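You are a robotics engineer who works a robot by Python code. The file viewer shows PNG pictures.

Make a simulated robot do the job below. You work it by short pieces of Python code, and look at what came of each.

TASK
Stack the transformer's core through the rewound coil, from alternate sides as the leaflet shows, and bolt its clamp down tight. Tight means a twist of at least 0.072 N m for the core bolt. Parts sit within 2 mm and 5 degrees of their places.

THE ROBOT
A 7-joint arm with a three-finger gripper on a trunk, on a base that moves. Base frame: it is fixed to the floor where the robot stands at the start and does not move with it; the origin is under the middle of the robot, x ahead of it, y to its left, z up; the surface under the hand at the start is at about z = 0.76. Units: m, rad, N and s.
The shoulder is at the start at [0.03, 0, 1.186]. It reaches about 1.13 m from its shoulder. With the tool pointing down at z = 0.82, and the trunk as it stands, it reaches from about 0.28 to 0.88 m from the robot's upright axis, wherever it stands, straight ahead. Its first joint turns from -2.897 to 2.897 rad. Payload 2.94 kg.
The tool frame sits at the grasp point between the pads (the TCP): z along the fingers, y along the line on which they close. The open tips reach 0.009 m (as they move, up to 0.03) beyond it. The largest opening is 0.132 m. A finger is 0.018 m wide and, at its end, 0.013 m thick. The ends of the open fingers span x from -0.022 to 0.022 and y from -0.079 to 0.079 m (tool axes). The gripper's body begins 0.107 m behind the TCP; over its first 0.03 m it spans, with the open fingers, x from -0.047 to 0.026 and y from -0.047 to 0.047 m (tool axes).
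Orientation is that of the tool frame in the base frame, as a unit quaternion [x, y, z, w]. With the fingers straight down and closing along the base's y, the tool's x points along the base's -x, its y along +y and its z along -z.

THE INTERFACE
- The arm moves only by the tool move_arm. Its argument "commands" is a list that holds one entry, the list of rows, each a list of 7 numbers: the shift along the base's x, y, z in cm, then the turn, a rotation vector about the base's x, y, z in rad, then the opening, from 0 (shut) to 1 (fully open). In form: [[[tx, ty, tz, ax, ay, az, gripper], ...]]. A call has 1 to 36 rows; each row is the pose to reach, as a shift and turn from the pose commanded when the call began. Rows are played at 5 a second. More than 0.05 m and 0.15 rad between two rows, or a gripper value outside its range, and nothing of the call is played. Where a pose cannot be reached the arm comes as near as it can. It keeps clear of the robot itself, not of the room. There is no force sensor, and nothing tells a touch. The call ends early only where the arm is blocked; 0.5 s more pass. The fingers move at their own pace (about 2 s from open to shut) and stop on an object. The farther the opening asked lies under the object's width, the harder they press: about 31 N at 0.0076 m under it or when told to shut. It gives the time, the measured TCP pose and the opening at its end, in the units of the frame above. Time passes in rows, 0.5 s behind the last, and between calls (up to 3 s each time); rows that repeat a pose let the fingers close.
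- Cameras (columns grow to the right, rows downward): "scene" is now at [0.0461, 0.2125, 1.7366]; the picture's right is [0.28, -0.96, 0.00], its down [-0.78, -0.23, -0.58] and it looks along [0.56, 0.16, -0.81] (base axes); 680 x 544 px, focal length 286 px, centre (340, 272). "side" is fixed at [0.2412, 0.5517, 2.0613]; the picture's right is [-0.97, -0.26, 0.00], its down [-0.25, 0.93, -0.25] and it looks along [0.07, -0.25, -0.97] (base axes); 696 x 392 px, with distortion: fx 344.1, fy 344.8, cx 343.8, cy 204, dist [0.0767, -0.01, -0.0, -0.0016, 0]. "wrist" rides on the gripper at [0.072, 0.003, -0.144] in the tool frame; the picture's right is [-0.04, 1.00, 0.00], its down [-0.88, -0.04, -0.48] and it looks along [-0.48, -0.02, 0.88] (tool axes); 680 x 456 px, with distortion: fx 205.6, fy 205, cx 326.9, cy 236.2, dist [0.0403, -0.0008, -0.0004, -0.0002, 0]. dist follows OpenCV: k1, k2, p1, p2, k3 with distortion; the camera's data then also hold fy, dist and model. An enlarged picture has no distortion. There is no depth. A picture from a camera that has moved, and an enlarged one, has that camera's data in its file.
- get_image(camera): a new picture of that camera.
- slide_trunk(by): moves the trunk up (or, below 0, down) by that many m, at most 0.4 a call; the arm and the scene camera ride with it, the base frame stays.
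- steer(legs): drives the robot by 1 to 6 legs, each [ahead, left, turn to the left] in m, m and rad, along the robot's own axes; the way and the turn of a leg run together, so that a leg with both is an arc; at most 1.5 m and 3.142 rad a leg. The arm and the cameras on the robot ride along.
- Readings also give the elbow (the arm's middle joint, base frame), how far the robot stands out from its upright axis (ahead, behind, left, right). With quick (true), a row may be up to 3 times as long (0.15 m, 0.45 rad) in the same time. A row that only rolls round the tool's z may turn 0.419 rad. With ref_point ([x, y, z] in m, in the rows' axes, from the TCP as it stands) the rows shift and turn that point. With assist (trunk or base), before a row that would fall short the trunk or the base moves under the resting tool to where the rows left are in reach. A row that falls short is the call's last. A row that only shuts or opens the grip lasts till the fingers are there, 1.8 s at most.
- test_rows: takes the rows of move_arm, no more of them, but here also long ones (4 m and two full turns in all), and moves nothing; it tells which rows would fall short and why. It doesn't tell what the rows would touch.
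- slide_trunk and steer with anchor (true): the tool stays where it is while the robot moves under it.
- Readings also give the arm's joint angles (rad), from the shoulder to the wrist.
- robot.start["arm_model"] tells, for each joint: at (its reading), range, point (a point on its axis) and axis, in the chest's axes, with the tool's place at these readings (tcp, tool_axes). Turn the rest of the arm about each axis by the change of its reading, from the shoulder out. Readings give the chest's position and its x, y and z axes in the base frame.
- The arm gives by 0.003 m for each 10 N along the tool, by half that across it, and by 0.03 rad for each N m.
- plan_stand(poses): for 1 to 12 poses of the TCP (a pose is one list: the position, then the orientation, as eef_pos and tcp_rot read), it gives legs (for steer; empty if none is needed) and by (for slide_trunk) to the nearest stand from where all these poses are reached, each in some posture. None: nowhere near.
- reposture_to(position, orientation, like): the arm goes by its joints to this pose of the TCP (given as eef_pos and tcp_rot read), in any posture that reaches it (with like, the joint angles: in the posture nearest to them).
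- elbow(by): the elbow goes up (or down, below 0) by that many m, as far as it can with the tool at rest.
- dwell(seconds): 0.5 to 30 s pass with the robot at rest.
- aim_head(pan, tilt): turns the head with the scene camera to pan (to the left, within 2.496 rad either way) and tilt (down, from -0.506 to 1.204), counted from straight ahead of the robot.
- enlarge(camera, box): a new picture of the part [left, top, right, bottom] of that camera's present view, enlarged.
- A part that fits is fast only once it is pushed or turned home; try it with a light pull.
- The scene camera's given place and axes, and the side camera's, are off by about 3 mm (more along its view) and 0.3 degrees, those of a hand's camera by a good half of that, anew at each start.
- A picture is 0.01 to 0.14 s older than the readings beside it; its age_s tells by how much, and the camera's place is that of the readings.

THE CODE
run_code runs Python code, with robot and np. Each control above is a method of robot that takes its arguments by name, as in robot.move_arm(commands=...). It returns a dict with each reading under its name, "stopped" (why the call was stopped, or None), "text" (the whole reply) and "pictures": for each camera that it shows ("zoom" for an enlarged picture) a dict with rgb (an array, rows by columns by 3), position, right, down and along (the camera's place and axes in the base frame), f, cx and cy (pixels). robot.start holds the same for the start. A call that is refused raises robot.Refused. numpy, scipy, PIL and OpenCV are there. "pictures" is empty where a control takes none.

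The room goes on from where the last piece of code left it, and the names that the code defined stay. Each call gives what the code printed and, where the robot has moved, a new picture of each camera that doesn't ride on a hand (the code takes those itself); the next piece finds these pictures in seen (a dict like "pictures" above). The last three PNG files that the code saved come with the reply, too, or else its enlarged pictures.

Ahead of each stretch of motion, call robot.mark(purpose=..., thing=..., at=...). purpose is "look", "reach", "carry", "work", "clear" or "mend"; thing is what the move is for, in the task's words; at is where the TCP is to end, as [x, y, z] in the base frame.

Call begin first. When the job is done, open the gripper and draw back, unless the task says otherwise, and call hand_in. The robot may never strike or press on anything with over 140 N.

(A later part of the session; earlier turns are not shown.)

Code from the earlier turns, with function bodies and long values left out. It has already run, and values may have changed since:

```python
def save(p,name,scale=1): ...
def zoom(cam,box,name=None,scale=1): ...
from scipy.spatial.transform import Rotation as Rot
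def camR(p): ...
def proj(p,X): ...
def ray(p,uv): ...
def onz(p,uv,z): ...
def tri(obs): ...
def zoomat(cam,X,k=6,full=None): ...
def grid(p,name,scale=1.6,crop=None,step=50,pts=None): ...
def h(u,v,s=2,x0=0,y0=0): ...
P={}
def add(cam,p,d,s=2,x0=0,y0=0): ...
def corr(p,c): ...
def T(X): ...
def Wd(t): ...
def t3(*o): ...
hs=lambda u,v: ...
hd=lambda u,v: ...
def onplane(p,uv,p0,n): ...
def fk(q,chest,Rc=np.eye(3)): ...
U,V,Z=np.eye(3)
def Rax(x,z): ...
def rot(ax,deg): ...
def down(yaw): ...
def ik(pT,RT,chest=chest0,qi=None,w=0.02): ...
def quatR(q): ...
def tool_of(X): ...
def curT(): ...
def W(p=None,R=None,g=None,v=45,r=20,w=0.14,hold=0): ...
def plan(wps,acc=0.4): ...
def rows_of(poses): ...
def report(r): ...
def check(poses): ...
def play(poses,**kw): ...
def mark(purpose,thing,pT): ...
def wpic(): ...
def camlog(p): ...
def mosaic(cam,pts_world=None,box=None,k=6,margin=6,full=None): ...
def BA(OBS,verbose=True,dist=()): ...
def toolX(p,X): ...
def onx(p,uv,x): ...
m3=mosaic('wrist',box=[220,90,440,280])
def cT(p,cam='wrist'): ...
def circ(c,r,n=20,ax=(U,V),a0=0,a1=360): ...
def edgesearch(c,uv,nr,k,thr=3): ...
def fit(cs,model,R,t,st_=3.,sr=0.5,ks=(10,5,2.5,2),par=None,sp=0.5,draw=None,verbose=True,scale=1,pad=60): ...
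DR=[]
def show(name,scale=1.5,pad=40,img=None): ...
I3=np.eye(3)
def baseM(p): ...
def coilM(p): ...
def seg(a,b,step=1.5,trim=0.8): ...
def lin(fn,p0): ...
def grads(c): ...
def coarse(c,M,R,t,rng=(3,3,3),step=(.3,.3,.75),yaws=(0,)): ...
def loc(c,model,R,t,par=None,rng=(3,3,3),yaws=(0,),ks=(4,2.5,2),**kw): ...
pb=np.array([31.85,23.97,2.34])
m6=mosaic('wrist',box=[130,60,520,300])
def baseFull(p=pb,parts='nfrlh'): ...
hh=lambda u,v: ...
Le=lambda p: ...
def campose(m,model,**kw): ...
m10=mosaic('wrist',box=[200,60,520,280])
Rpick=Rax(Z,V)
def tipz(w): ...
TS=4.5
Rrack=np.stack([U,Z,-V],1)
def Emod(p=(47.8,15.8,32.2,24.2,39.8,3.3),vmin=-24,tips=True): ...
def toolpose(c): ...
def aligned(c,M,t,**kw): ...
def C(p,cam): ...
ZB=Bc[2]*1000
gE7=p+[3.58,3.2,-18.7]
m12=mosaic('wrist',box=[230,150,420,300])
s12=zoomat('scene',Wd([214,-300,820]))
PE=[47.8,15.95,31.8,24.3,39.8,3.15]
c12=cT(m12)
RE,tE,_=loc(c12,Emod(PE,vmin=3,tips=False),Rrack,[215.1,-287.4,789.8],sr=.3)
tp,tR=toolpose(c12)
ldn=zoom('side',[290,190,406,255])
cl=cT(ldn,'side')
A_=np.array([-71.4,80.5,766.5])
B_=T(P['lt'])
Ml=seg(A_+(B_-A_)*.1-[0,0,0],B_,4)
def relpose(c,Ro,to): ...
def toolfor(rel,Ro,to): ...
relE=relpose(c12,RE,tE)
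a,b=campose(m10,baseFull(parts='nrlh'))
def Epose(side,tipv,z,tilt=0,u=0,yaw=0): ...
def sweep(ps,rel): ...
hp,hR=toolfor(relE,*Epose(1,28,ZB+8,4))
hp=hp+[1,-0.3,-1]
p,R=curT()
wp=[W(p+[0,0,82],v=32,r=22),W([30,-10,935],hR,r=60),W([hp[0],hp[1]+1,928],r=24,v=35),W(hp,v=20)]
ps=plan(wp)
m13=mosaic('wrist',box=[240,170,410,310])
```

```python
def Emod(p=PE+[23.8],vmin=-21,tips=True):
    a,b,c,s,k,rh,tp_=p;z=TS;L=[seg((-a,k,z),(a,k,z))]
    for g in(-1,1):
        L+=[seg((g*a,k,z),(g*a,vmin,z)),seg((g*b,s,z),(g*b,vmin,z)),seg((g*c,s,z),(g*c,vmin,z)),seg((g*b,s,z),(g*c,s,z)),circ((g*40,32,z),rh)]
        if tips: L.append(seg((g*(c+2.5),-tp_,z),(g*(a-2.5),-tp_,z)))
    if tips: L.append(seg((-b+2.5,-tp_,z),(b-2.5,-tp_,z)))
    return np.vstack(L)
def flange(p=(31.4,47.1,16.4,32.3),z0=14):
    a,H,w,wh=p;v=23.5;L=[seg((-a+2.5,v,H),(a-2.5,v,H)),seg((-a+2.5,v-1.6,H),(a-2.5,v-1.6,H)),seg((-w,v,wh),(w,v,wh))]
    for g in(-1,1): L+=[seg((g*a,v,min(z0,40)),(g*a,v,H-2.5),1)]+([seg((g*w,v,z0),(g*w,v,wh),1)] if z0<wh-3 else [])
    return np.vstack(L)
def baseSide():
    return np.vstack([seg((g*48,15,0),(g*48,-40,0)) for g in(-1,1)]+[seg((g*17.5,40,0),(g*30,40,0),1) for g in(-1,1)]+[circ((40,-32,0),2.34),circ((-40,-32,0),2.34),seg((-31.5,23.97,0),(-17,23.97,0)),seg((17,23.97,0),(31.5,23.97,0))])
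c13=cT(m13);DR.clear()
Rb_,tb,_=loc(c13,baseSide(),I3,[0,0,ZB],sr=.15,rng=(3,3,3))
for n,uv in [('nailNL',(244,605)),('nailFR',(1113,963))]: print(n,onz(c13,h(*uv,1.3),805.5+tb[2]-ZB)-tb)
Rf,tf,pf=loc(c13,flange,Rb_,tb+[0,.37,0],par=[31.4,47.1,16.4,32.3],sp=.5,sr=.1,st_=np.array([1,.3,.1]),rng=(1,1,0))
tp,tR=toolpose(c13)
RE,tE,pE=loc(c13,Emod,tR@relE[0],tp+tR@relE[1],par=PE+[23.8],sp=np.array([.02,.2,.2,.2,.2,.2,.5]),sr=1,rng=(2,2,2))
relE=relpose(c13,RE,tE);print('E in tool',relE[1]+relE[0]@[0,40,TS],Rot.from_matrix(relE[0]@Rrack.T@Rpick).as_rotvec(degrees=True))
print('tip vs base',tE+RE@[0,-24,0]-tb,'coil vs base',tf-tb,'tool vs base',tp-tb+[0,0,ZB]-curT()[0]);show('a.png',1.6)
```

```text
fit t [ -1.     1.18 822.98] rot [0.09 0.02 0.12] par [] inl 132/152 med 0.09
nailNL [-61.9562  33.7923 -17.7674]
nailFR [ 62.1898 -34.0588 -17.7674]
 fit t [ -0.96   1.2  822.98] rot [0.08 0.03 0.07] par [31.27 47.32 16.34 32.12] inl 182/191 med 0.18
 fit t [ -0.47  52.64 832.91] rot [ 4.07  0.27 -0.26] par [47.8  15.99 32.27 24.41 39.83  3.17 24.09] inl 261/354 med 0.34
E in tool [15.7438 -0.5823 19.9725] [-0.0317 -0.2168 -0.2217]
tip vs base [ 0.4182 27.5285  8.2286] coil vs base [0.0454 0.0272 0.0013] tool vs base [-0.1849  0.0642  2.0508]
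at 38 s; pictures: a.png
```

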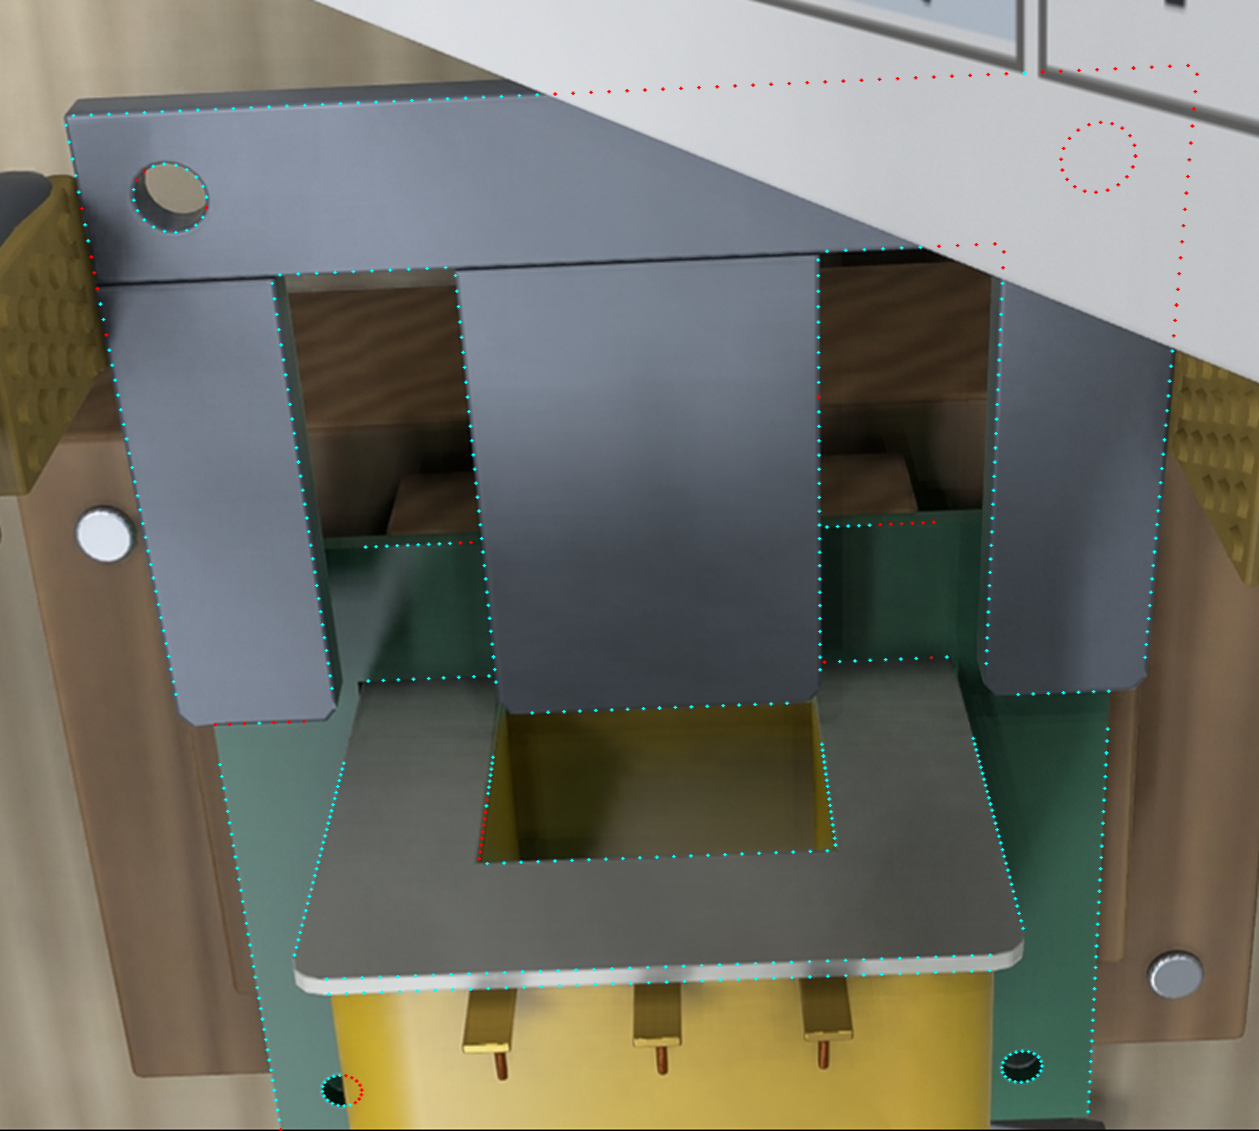

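```python
def inbase(Rb_,tb,Ro,to): return Rb_.T@Ro,Rb_.T@(to-tb)+[0,0,ZB]
def relcmd(Ro,to):
    p,R=curT();return R.T@Ro,(to-p)@R
Rm,tm=inbase(Rb_,tb,RE,tE);relC=relcmd(Rm,tm)
def EW(side,tipv,z,tilt=0,u=0,yaw=0,**kw):
    p,R=toolfor(relC,*Epose(side,tipv,z,tilt,u,yaw));return W(p,R,**kw)
wp=[EW(1,25.5,ZB+7,4,v=3,r=1),EW(1,19,ZB+6,4,v=4,r=3),EW(1,-8,ZB+3,1,v=10,r=6),EW(1,-23.7,ZB+1.0,0,v=7)]
ps=plan(wp);print(len(ps))
r=play(ps)
m14=mosaic('wrist',box=[240,170,410,330]);camlog(m14);grid(m14,'a.png',1.3,step=100)
```

```text
8
t=40.3 cmd [  0.58  24.23 846.76] err [-0.   0.8  1.3] rot [-0.13 -0.1  -0.08] w=95.8/91.0 q=[-0.86  0.13  0.48  2.05  0.    0.46  2.04] stop=None
at 40 s; pictures: scene, side, a.png
```

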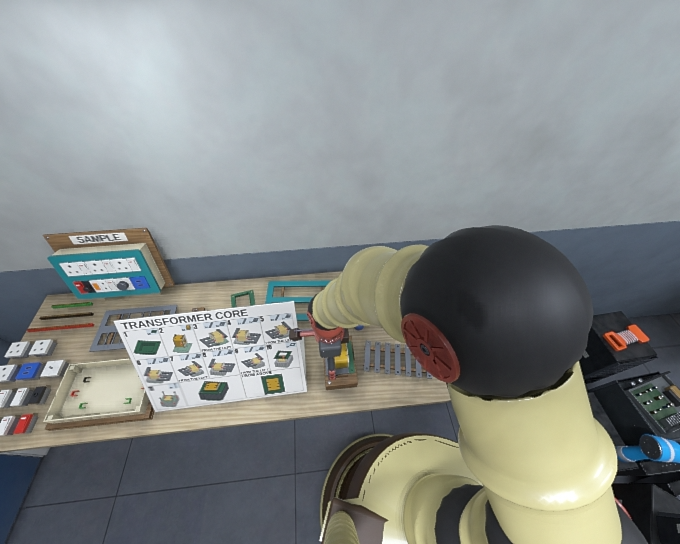

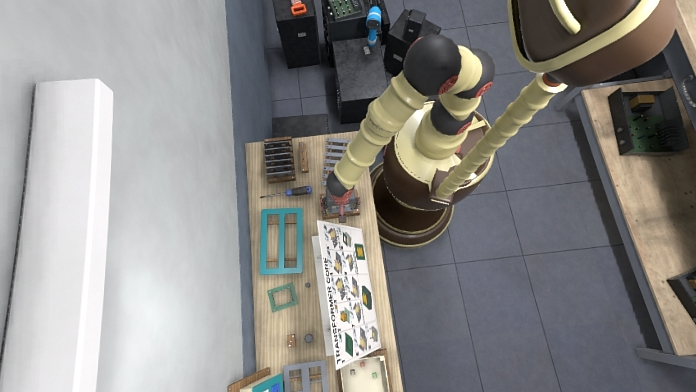

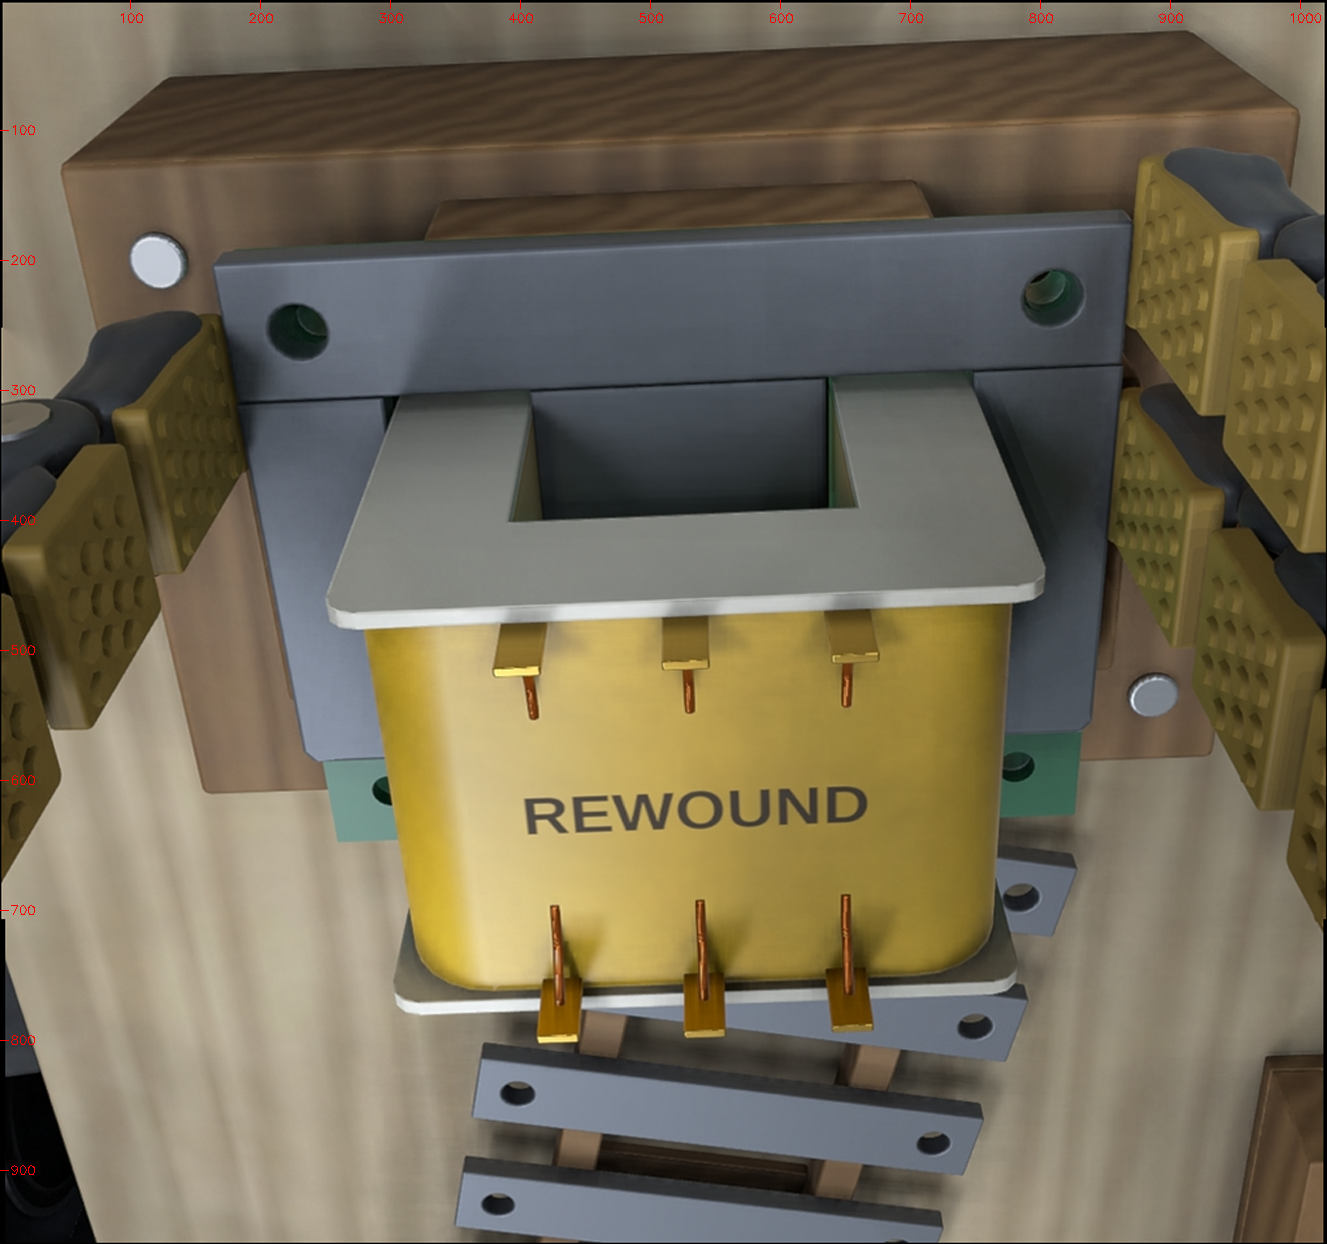

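```python
def jigM(p,parts='nflr12'):
    a,b,z,nu,nv,nr,du,dv=p;L=[];o=np.array([du,dv,0]);zn=z+0.7
    if 'n' in parts: L.append(seg((-a,-b+2,z),(-a,b-2,z),2))
    if 'f' in parts: L.append(seg((a,-b+2,z),(a,b-2,z),2))
    if 'l' in parts: L+=[seg((-a+2,b,z),(-50,b,z)),seg((50,b,z),(a-2,b,z))]
    if 'r' in parts: L+=[seg((-a+2,-b,z),(-56,-b,z)),seg((56,-b,z),(a-2,-b,z))]
    if '1' in parts: L.append(circ((-nu,nv,zn),nr,24))
    if '2' in parts: L.append(circ((nu,-nv,zn),nr,24))
    M=np.vstack(L);M[:,:3]+=o;return M
pj0=[68,40,-18.3,62,34,3.45,0,0]
cs_=[];Ms=[]
for m,bm,parts in [(m10,baseFull(parts='nrlh'),'nlr1'),(m6,baseFull(parts='nrh'),'nfr12'),(m13,baseSide(),'nfr12'),(m3,baseM(pb),'nlr1')]:
    c=cT(m);Rr,tt,_=loc(c,bm,I3,[0,0,ZB],sr=.15,verbose=False);o=dict(c);o['position']=Rr.T@(c['position']-tt)+[0,0,ZB]
    for k in('right','down','along'): o[k]=c[k]@Rr
    cs_.append(o);Ms.append(lin(lambda p,parts=parts:jigM(p,parts),pj0))
DR.clear()
_,_,pj=fit(cs_,Ms,I3,[0,0,ZB],st_=.001,sr=.001,par=pj0,sp=1.0,ks=(6,4,3,2));show('a.png',1.3,img=m13['rgb']);DR.clear()
c14=cT(m14)
Mj=np.vstack([jigM(pj,'nflr12'),seg((-48,-27,0),(-48,-40,0)),seg((48,-27,0),(48,-40,0))])
Rb_,tb,_=loc(c14,Mj,I3,[0,0,ZB],sr=.15)
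PF=[31.27,47.3,16.34,32.12]
Rf,tf,_=loc(c14,flange(PF,8),Rb_,tb,sr=.3,rng=(1,1,1))
tp,tR=toolpose(c14);PE7=[47.8,15.99,32.27,24.4,39.83,3.17,24.09]
def Ein(p,vmin=-21):
    a,b,c,s,k,rh,tp_=p;z=TS;L=[seg((-a,k,z),(a,k,z))]
    for g in(-1,1): L+=[seg((g*a,k,z),(g*a,vmin,z)),circ((g*40,32,z),rh,28),seg((g*41,-tp_,z),(g*45.5,-tp_,z),.7,.2)]
    return np.vstack(L)
RE,tE,pE=loc(c14,Ein,tR@relE[0],tp+tR@relE[1],par=PE7,sp=np.array([.3,.2,.2,.2,.3,.2,.3]),sr=.5,rng=(1,1,1))
Rm,tm=inbase(Rb_,tb,RE,tE);print('E',tm-[0,0,ZB],Rot.from_matrix(Rm).as_rotvec(degrees=True),'coil',Rb_.T@(tf-tb));show('b.png',1.4)
```

```text
fit t [  0.    -0.   823.27] rot [-0. -0. -0.] par [ 67.78  40.31 -17.78  61.95  34.03   3.11   0.05  -0.  ] inl 152/460 med 0.43
 fit t [ -1.46  -0.18 822.45] rot [-0.19 -0.2   0.19] par [] inl 64/172 med 0.38
 fit t [ -1.53   0.15 823.12] rot [ 0.1  -0.01  0.17] par [] inl 208/215 med 0.27
 fit t [ -1.77   0.91 823.64] rot [-0.42 -0.14  0.29] par [47.78 15.99 32.27 24.4  39.72  3.18 23.9 ] inl 189/211 med 0.15
E [-0.2948  1.0866  1.1928] [-0.2302  0.0572  0.0999] coil [-0.066   0.3284  0.6682]
at 40 s; pictures: a.png, b.png
```

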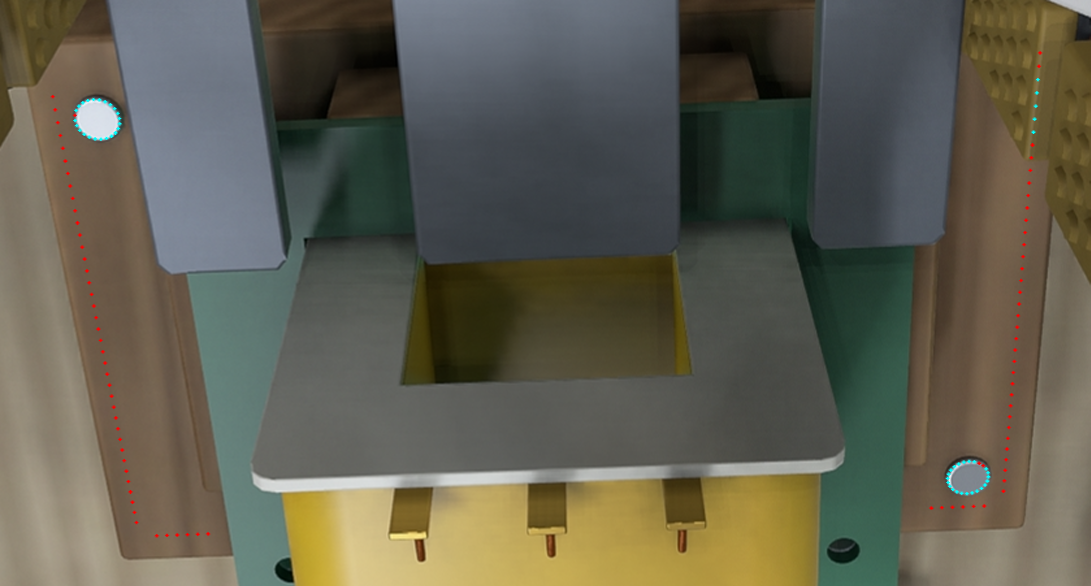

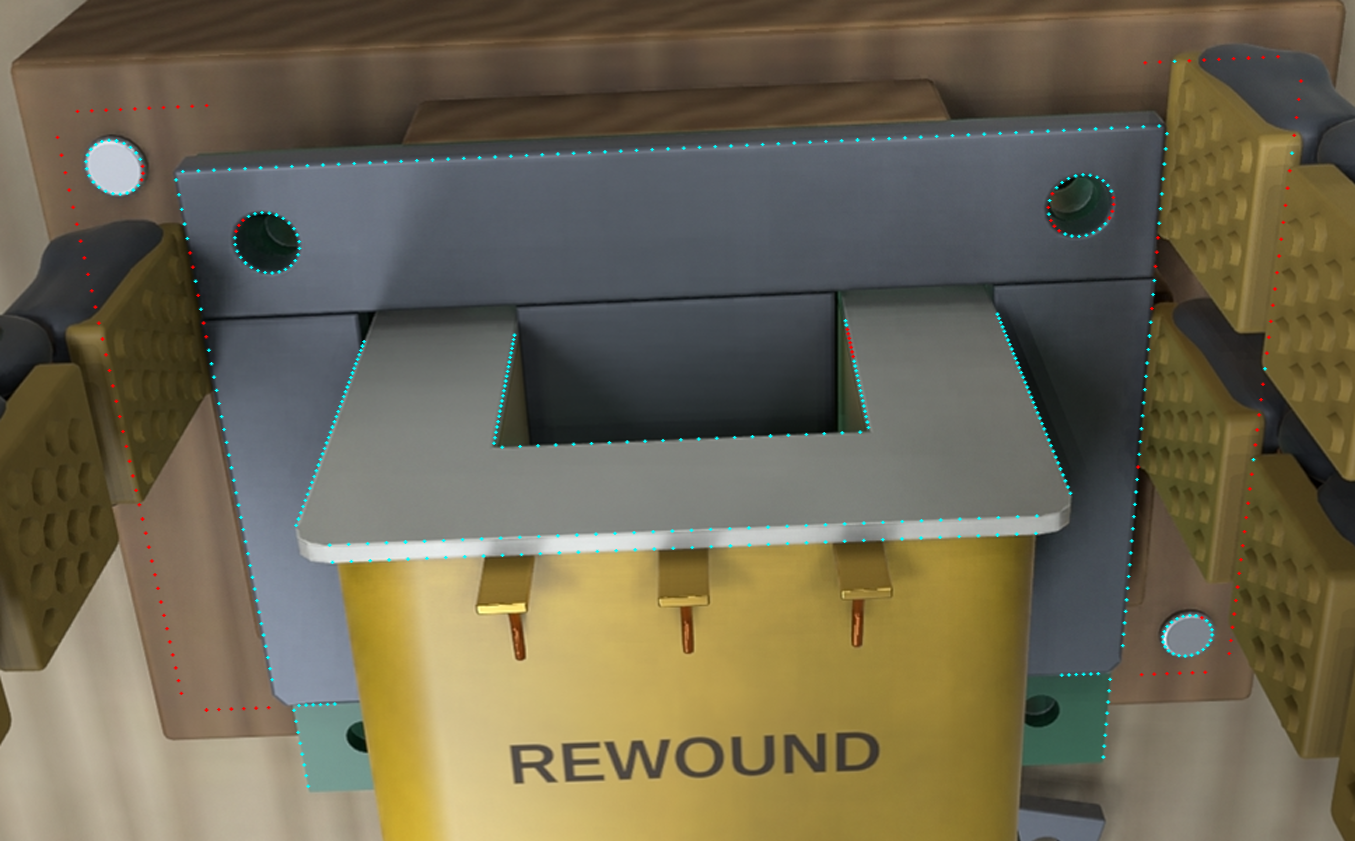

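```python
for uv in [(62,165),(1299,107),(204,792),(1212,755)]: print(onz(c14,h(*uv,1.3),tb[2]-18.2)-tb)
pj0=[72,46,-18.2,61.95,34.03,3.2,0.05,0]
Ms=[lin(lambda p,parts=parts:jigM(p,parts),pj0) for parts in('nlr1','nfr12','nfr12','nlr1')]
_,_,pj=fit(cs_,Ms,I3,[0,0,ZB],st_=.001,sr=.001,par=pj0,sp=1.0,ks=(6,4,3,2));show('a.png',1.0,img=m6['rgb']);DR.clear()
Mj=jigM(pj,'nflr12')
Rb_,tb,_=loc(c14,Mj,I3,[0,0,ZB],sr=.15)
Rm,tm=inbase(Rb_,tb,RE,tE);print('E',tm-[0,0,ZB],Rot.from_matrix(Rm).as_rotvec(degrees=True),'coil',Rb_.T@(tf-tb));show('b.png',1.4)
```

```text
[-70.883   45.6066 -18.2   ]
[ 71.5     46.0241 -18.2   ]
[-71.0704 -45.238  -18.2   ]
[ 71.9464 -45.2831 -18.2   ]
 fit t [  0.    -0.   823.27] rot [-0. -0. -0.] par [ 71.85  45.96 -19.    61.99  34.14   3.11   0.15   0.06] inl 423/532 med 0.40
 fit t [ -1.34  -0.4  822.5 ] rot [ 0.01 -0.02  0.07] par [] inl 106/180 med 0.25
E [-0.4223  1.3131  1.1421] [-0.4322 -0.1227  0.2183] coil [-0.1903  0.5535  0.621 ]
at 40 s; pictures: a.png, b.png
```

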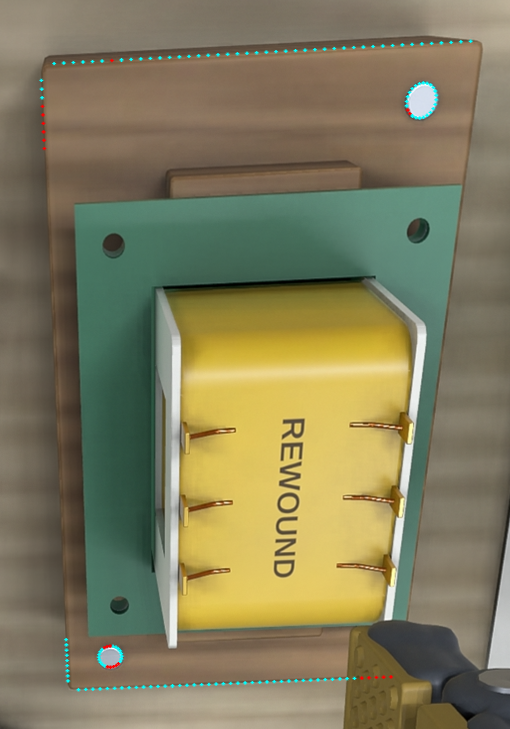

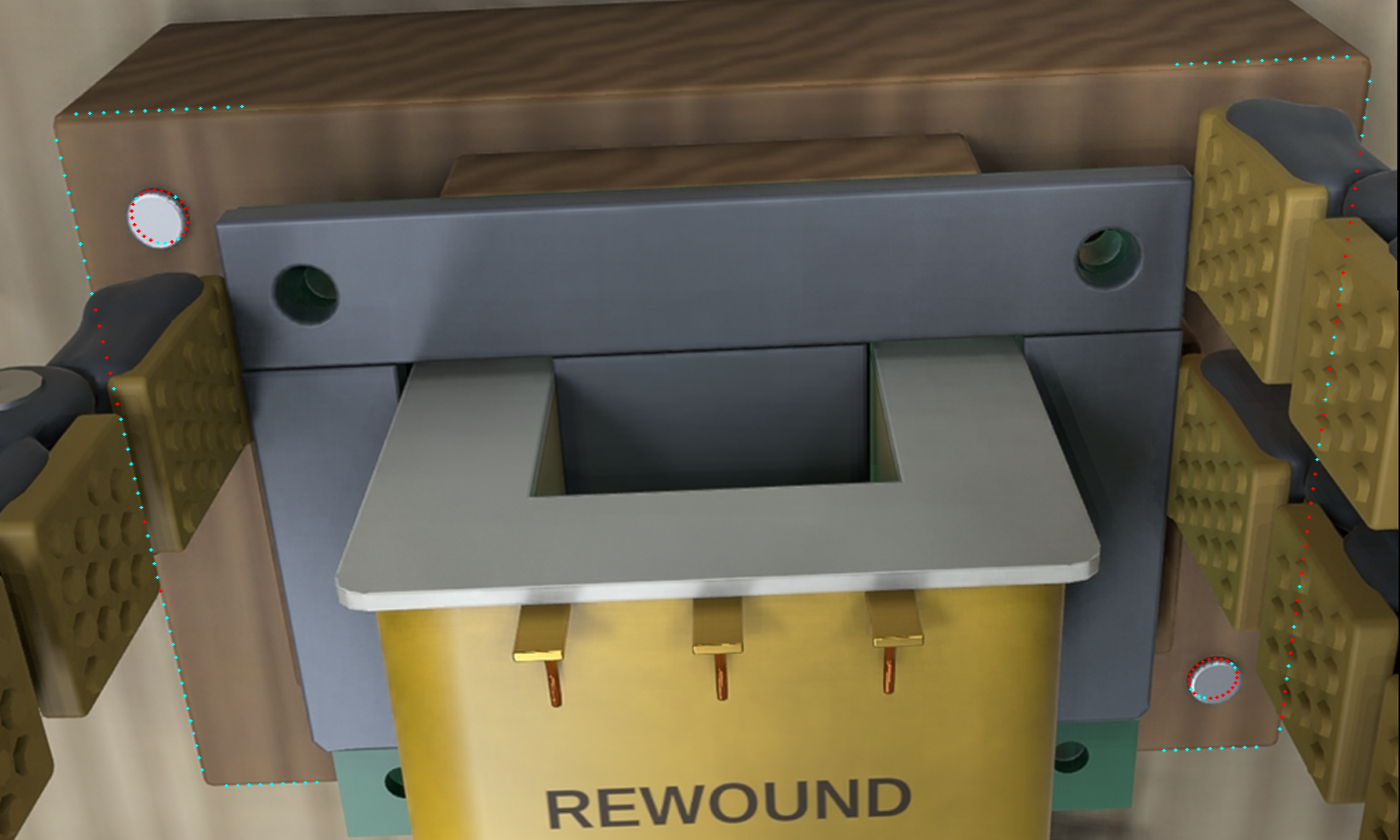

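```python
p,R=curT();pf_=p+[0.25,-0.8,-1.3];Rf_=rot(Z,-0.1)@rot(U,0.2)@R
r=play([(p+[0.25,-0.8,-0.5],Rf_,91),(pf_,Rf_,91),(pf_,Rf_,105)])
Ic=[(T(P[f'I{i}f'])+T(P[f'I{i}n']))/2 for i in range(1,8)];d=np.mean([T(P[f'I{i}f'])-T(P[f'I{i}n']) for i in range(1,8)],0);Iyaw=np.degrees(np.arctan2(d[1],d[0]));print(np.round(Ic,1),Iyaw)
m15=mosaic('wrist',box=[240,170,410,330]);c15=cT(m15)
pre=Ic[0]+[1,0,19+12];RI=down(-90+Iyaw)
mark('reach','I sheet',pre-[0,0,12])
ps=plan([W(pf_+[0,-4,62],v=30,r=30),W([pre[0],pre[1],880],RI,r=40),W(pre,v=25)]);print(len(ps))
r=play(ps)
m16=mosaic('wrist',box=[240,170,410,300]);camlog(m16);grid(m16,'a.png',1.3,step=100)
DR.clear()
pj0=[72,46,-19,61.95,34.03,3.2,0.05,0]
def nails(p=(61.97,34.05,-17.7,3.15),parts='12'):
    nu,nv,zn,nr=p;return np.vstack(([circ((-nu+.1,nv,zn),nr,24)] if '1' in parts else [])+([circ((nu+.1,-nv,zn),nr,24)] if '2' in parts else []))
Rb_,tb,_=loc(c15,np.vstack([nails(),seg((-48,-27,0),(-48,-40,0),.7),seg((48,-27,0),(48,-40,0),.7),seg((-47,-40,0),(-38,-40,0),.7),seg((47,-40,0),(38,-40,0),.7),circ((40,-32,0),2.34)]),I3,[0,0,ZB],sr=.12)
Rf,tf,_=loc(c15,flange(PF,8),Rb_,tb,sr=.1,rng=(1,1,1))
PE7=[47.79,15.99,32.27,24.4,39.75,3.18,23.95]
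RE,tE,_=loc(c15,Ein(PE7),Rb_,tb,sr=.3,rng=(1,1,1))
Rm,tm=inbase(Rb_,tb,RE,tE);print('E',tm-[0,0,ZB],Rot.from_matrix(Rm).as_rotvec(degrees=True),'coil',Rb_.T@(tf-tb));show('b.png',1.4)
```

```text
t=41.6 cmd [  0.83  23.43 845.46] err [0.1 1.3 1.8] rot [ 0.05  0.16 -0.14] w=104.9/105.0 q=[-0.85  0.14  0.48  2.05  0.01  0.46  2.02] stop=None
[[  14.4  -88.9  774.4]
 [   7.8 -119.1  774.4]
 [   1.1 -149.4  774.2]
 [  -5.4 -179.6  774.2]
 [ -12.1 -209.9  774.3]
 [ -18.7 -240.1  774.4]
 [ -25.4 -270.5  774.1]] -12.339671110138138
9
t=43.8 cmd [ 15.43 -88.86 805.36] err [-1.1 -0.2  1.6] rot [-0.01  0.26  0.12] w=104.9/105.0 q=[-0.58  0.16  0.56  2.07  0.01  0.35  1.97] stop=None
 fit t [ -1.11  -0.23 822.49] rot [ 0.07 -0.15  0.19] par [] inl 98/124 med 0.11
 fit t [ -1.14   0.17 823.03] rot [ 0.14 -0.05  0.17] par [] inl 212/215 med 0.24
 fit t [ -0.66  -0.44 822.58] rot [ 0.06 -0.45  0.26] par [] inl 189/211 med 0.26
E [ 0.4504 -0.2117  0.0843] [-0.0027 -0.3079  0.071 ] coil [-0.0298  0.3986  0.5417]
at 44 s; pictures: scene, side, a.png, b.png
```

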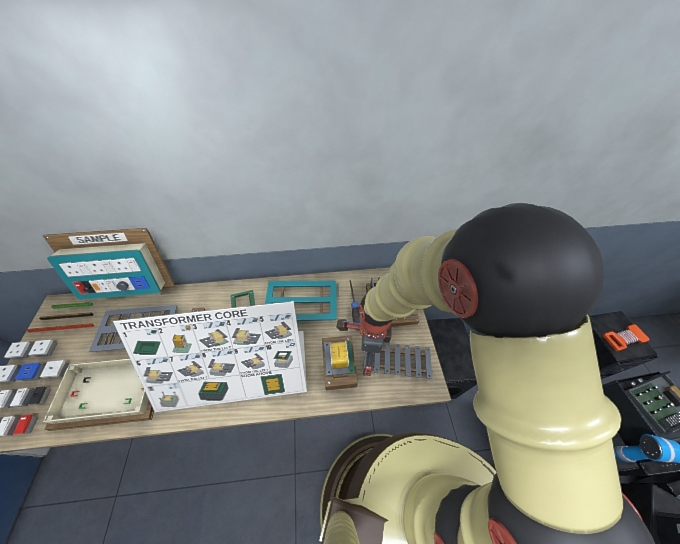

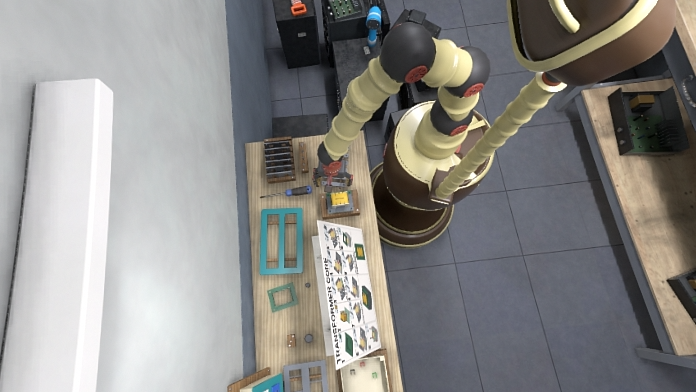

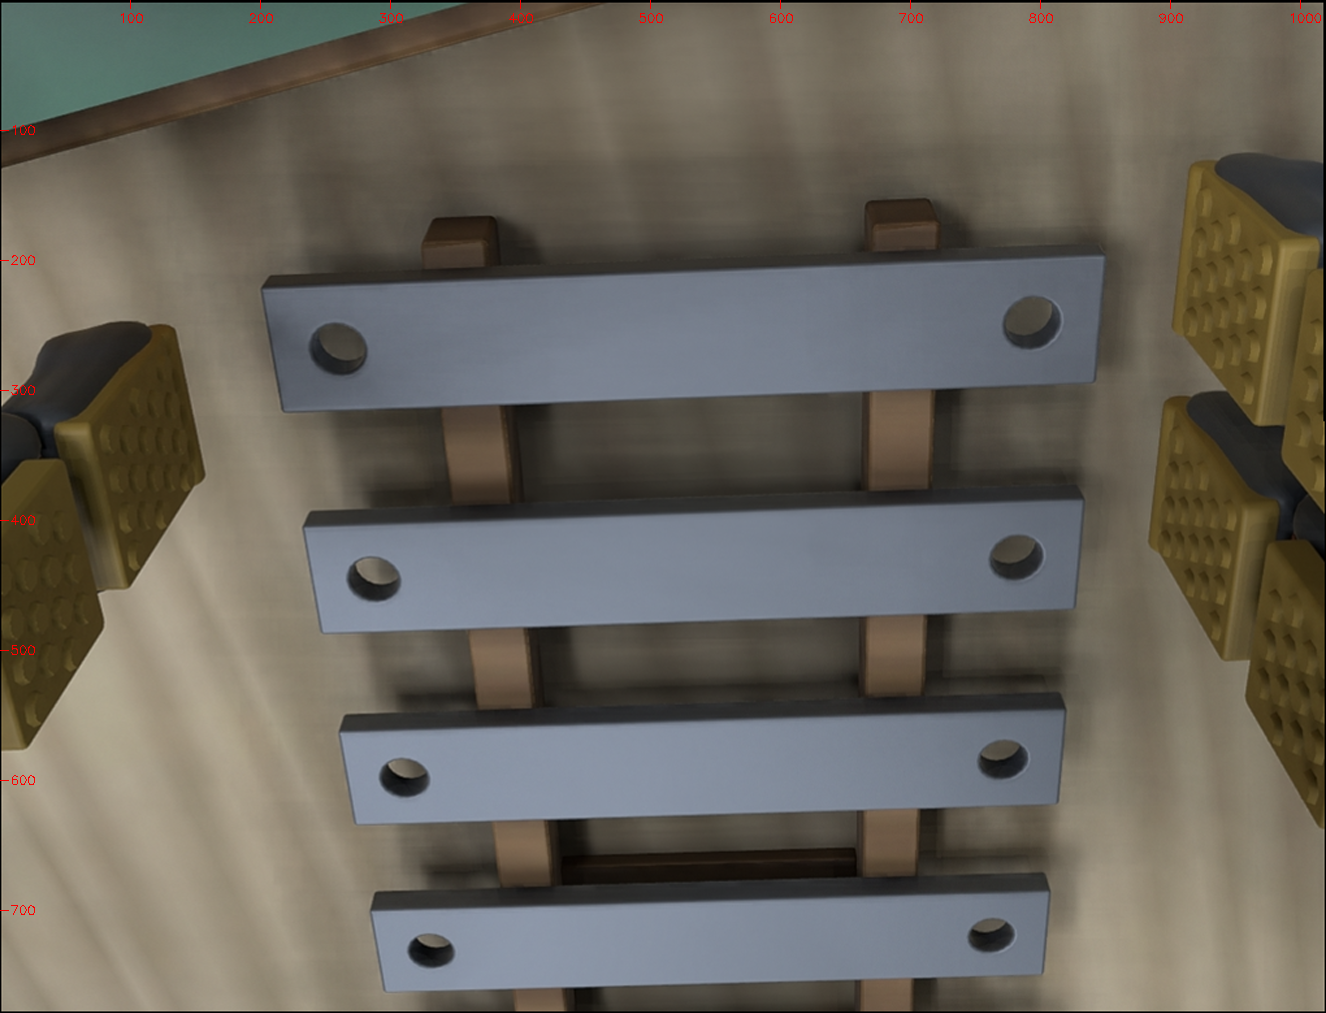

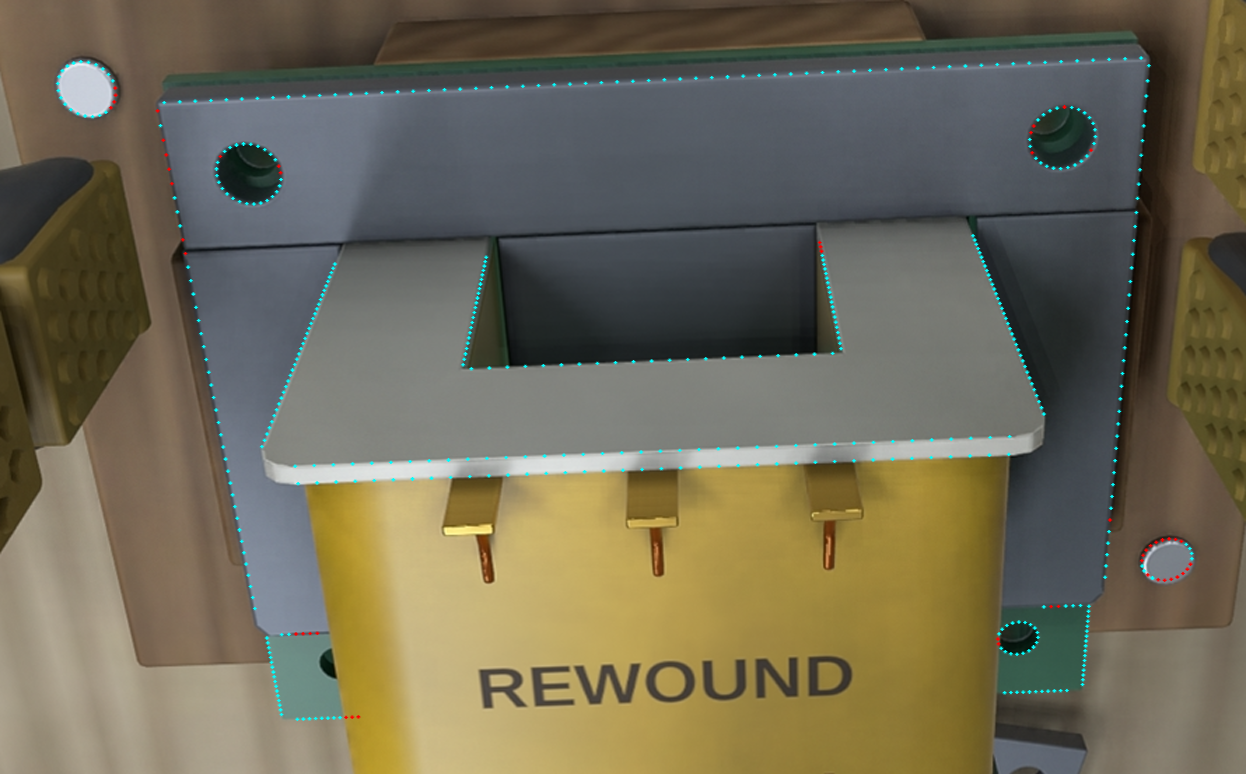

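```python
def Imod(p=(47.8,7.8,3.17),ends=False):
    a,b,rh=p;z=TS;L=[circ((g*40,0,z),rh,28) for g in(-1,1)]+[seg((g*a,-b,z),(g*a,b,z),.8) for g in(-1,1)]
    L+=[seg((-a,g*b,z),(a,g*b,z)) for g in(-1,1)] if not ends else [seg((s*39,g*b,z),(s*a,g*b,z),.8) for g in(-1,1) for s in(-1,1)]
    return np.vstack(L)
c16=cT(m16);DR.clear()
RIs,tIs,pI=loc(c16,Imod,rot(Z,Iyaw),Ic[0]-[0,0,TS],par=[47.8,7.8,3.17],sp=.2,sr=np.array([.1,.1,.5]))
tp,tR=toolpose(c16);print('I top centre in tool',(tIs+RIs@[0,0,TS]-tp)@tR,Rot.from_matrix(RIs@down(-90)@tR.T).as_rotvec(degrees=True));show('a.png',1.6)
```

```text
fit t [ 13.26 -88.69 769.82] rot [  0.01   0.05 -12.28] par [47.74  7.72  3.28] inl 215/218 med 0.16
I top centre in tool [ 0.2321  0.2855 32.9206] [-0.1093 -0.2209 -0.0392]
at 44 s; pictures: a.png
```

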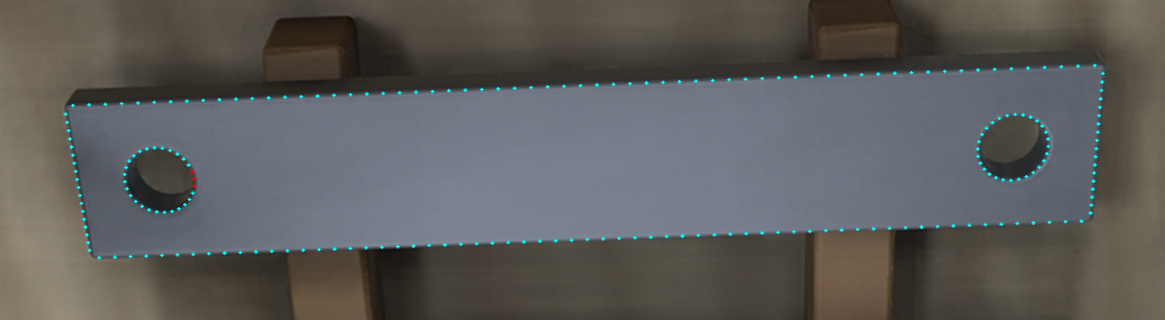

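```python
PI=[47.74,7.72,3.26]
def gripI(off,yawerr):
    p,R=curT();g=p+R@np.array([off[0],off[1]+0.4,off[2]-19.3]);Rg=rot(Z,yawerr)@R
    ps=plan([W(g,Rg,103,v=10)])+[(g,Rg,91)];play(ps)
    m=mosaic('wrist',box=[255,185,400,250]);c=cT(m);tp,tR=toolpose(c)
    Ri=rot(Z,Iyaw);Rr,tt,_=loc(c,Imod(PI),Ri,tp+tR@[0,-.4,19.3+TS],sr=.5,rng=(1.5,1.5,1.5));show('a.png',1.6)
    rel=relpose(c,Rr,tt);print('I top in tool',rel[1]+rel[0]@[0,0,TS]);return rel
relI=gripI((tIs+RIs@[0,0,TS]-tp)@tR,0)
BIAS=np.array([-0.3,0.7,1.7])
hp,hR=toolfor(relI,I3,np.array([0,-34.5,ZB+8]));hp-=BIAS
p,R=curT();mark('carry','I sheet',hp+[0,2.5,-8])
ps=plan([W([p[0]-3,p[1]+3,hp[2]+12],v=30,r=25),W(hp+[0,-3,4],hR,r=6,v=22),W(hp,v=8)]);print(len(ps),[np.round(a[0]) for a in ps])
r=play(ps)
m17=mosaic('wrist',box=[225,110,420,260]);camlog(m17);grid(m17,'b.png',1.2,step=100)
```

```text
t=45.7 cmd [ 16.15 -88.78 791.73] err [-1.2  0.2  0.8] rot [-0.2  -0.11  0.12] w=95.8/91.0 q=[-0.59  0.19  0.57  2.06 -0.01  0.32  1.99] stop=None
 fit t [ 14.58 -88.93 769.57] rot [ -0.28  -0.72 -12.2 ] par [] inl 198/218 med 0.21
I top in tool [ 0.038  -0.4966 19.1463]
7 [array([ 16., -88., 800.]), array([ 15., -87., 823.]), array([ 13., -85., 850.]), array([  9., -69., 862.]), array([  4., -50., 859.]), array([  1., -39., 857.]), array([  1., -35., 853.])]
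t=47.6 cmd [  1.05 -35.25 853.21] err [-0.   0.9  1.4] rot [-0.11  0.16 -0.1 ] w=95.8/91.0 q=[-0.72  0.08  0.5   2.09  0.01  0.48  1.9 ] stop=None
at 48 s; pictures: scene, side, a.png, b.png
```

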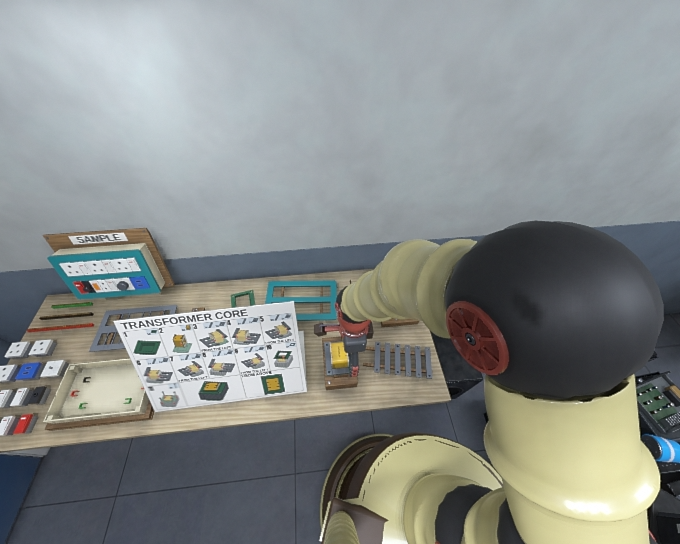

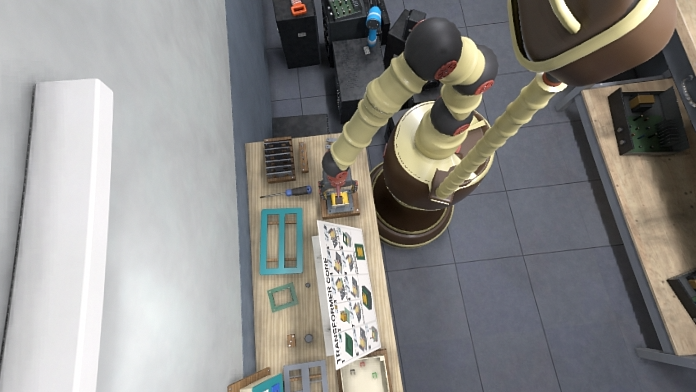

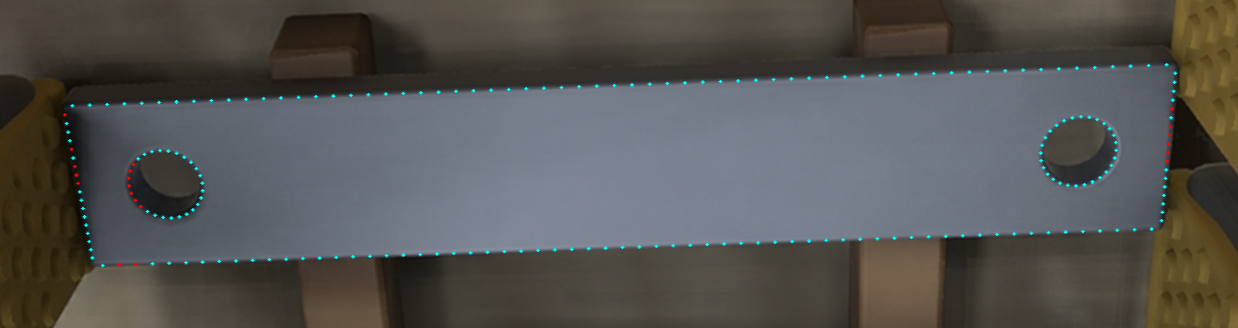

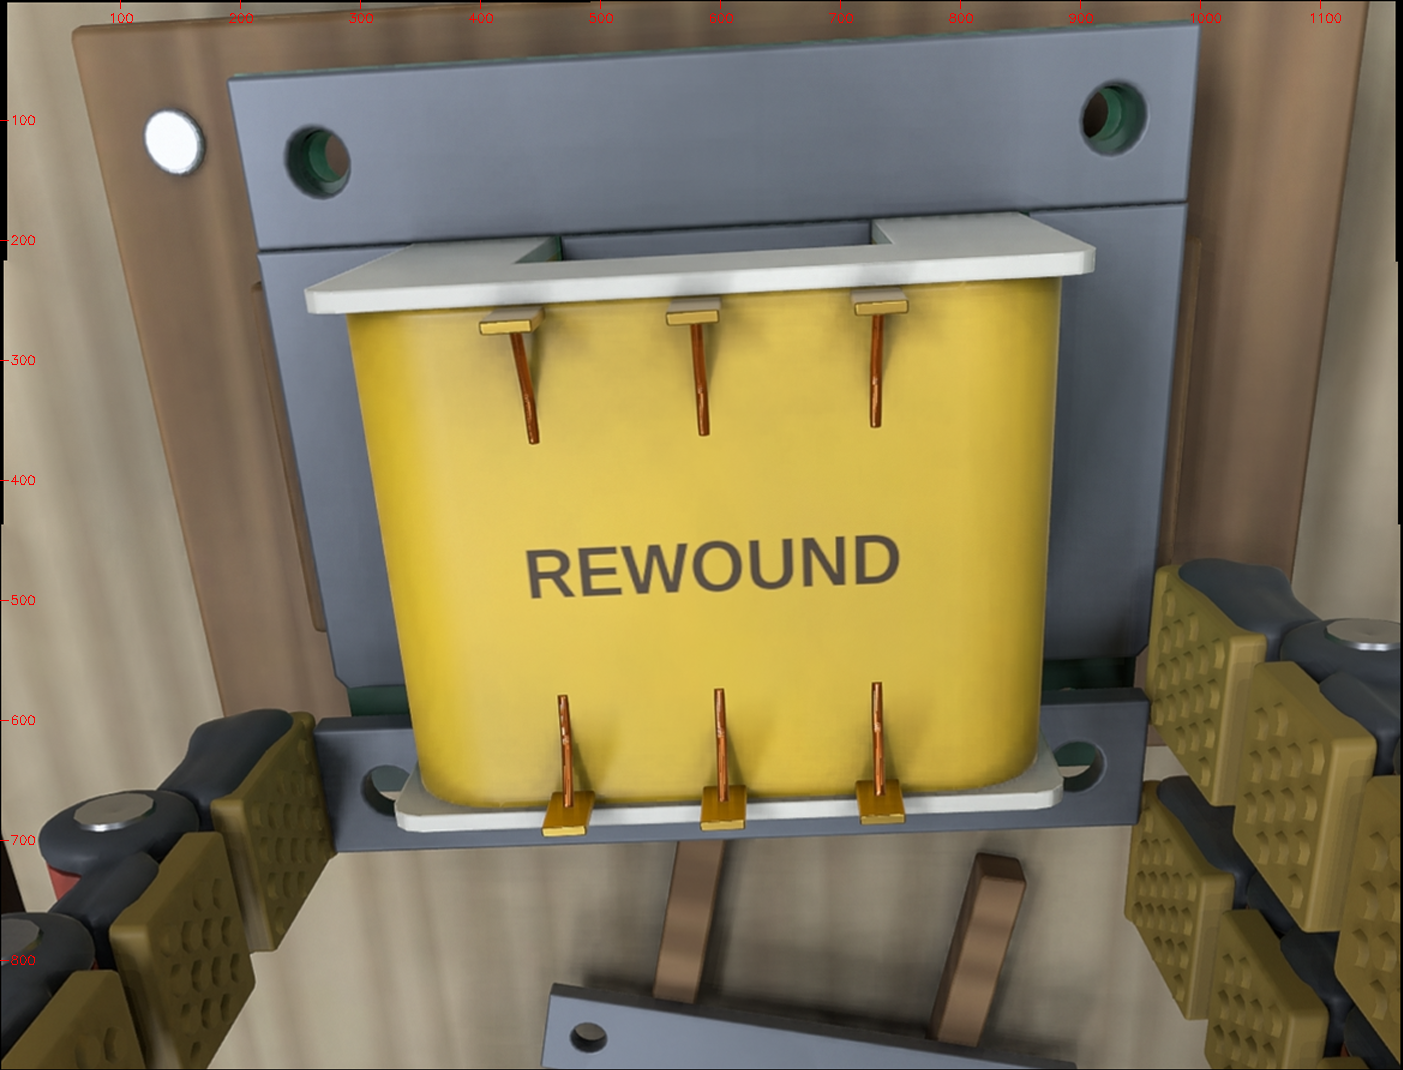

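```python
c17=cT(m17);DR.clear()
Re,te,_=loc(c17,np.vstack([Ein(PE7)]),I3,[0.45,-.2,ZB],sr=.1)
Rn,tn,_=loc(c17,np.vstack([nails(parts='1'),seg((-71.85,40,-19),(-71.85,-25,-19)),seg((72,40,-19),(72,-5,-19))]),Re,te-[.45,-.2,0],sr=.02,st_=np.array([1,1,.01]),rng=(1,1,0))
tp,tR=toolpose(c17)
Rlev=tR@down(-90).T
MI=np.vstack([Imod(PI,True),seg((-38,-7.72,TS),(38,-7.72,TS))])
Ri,ti,_=loc(c17,MI,Rlev,tp+tR@relI[1],sr=np.array([.1,.1,.5]),rng=(1,1,1))
print('I in tool',(ti+Ri@[0,0,TS]-tp)@tR)
Rm,tm=inbase(Re,te-[.45,-.2,0],Ri,ti);print(tm-[0,0,ZB],Rot.from_matrix(Rm).as_rotvec(degrees=True));show('a.png',1.3)
```

```text
fit t [ -0.4    0.07 824.36] rot [-0.01  0.04  0.17] par [] inl 174/211 med 0.26
 fit t [ -0.51   0.44 824.36] rot [-0.01  0.04  0.16] par [] inl 78/96 med 0.14
 fit t [ -1.35 -33.82 833.02] rot [-0.07  0.95 -0.44] par [] inl 134/178 med 0.38
I in tool [ 0.1569 -0.1423 18.6552]
[ -0.6165 -34.0925   8.6503] [-0.0629  0.9173 -0.6106]
at 48 s; pictures: a.png
```

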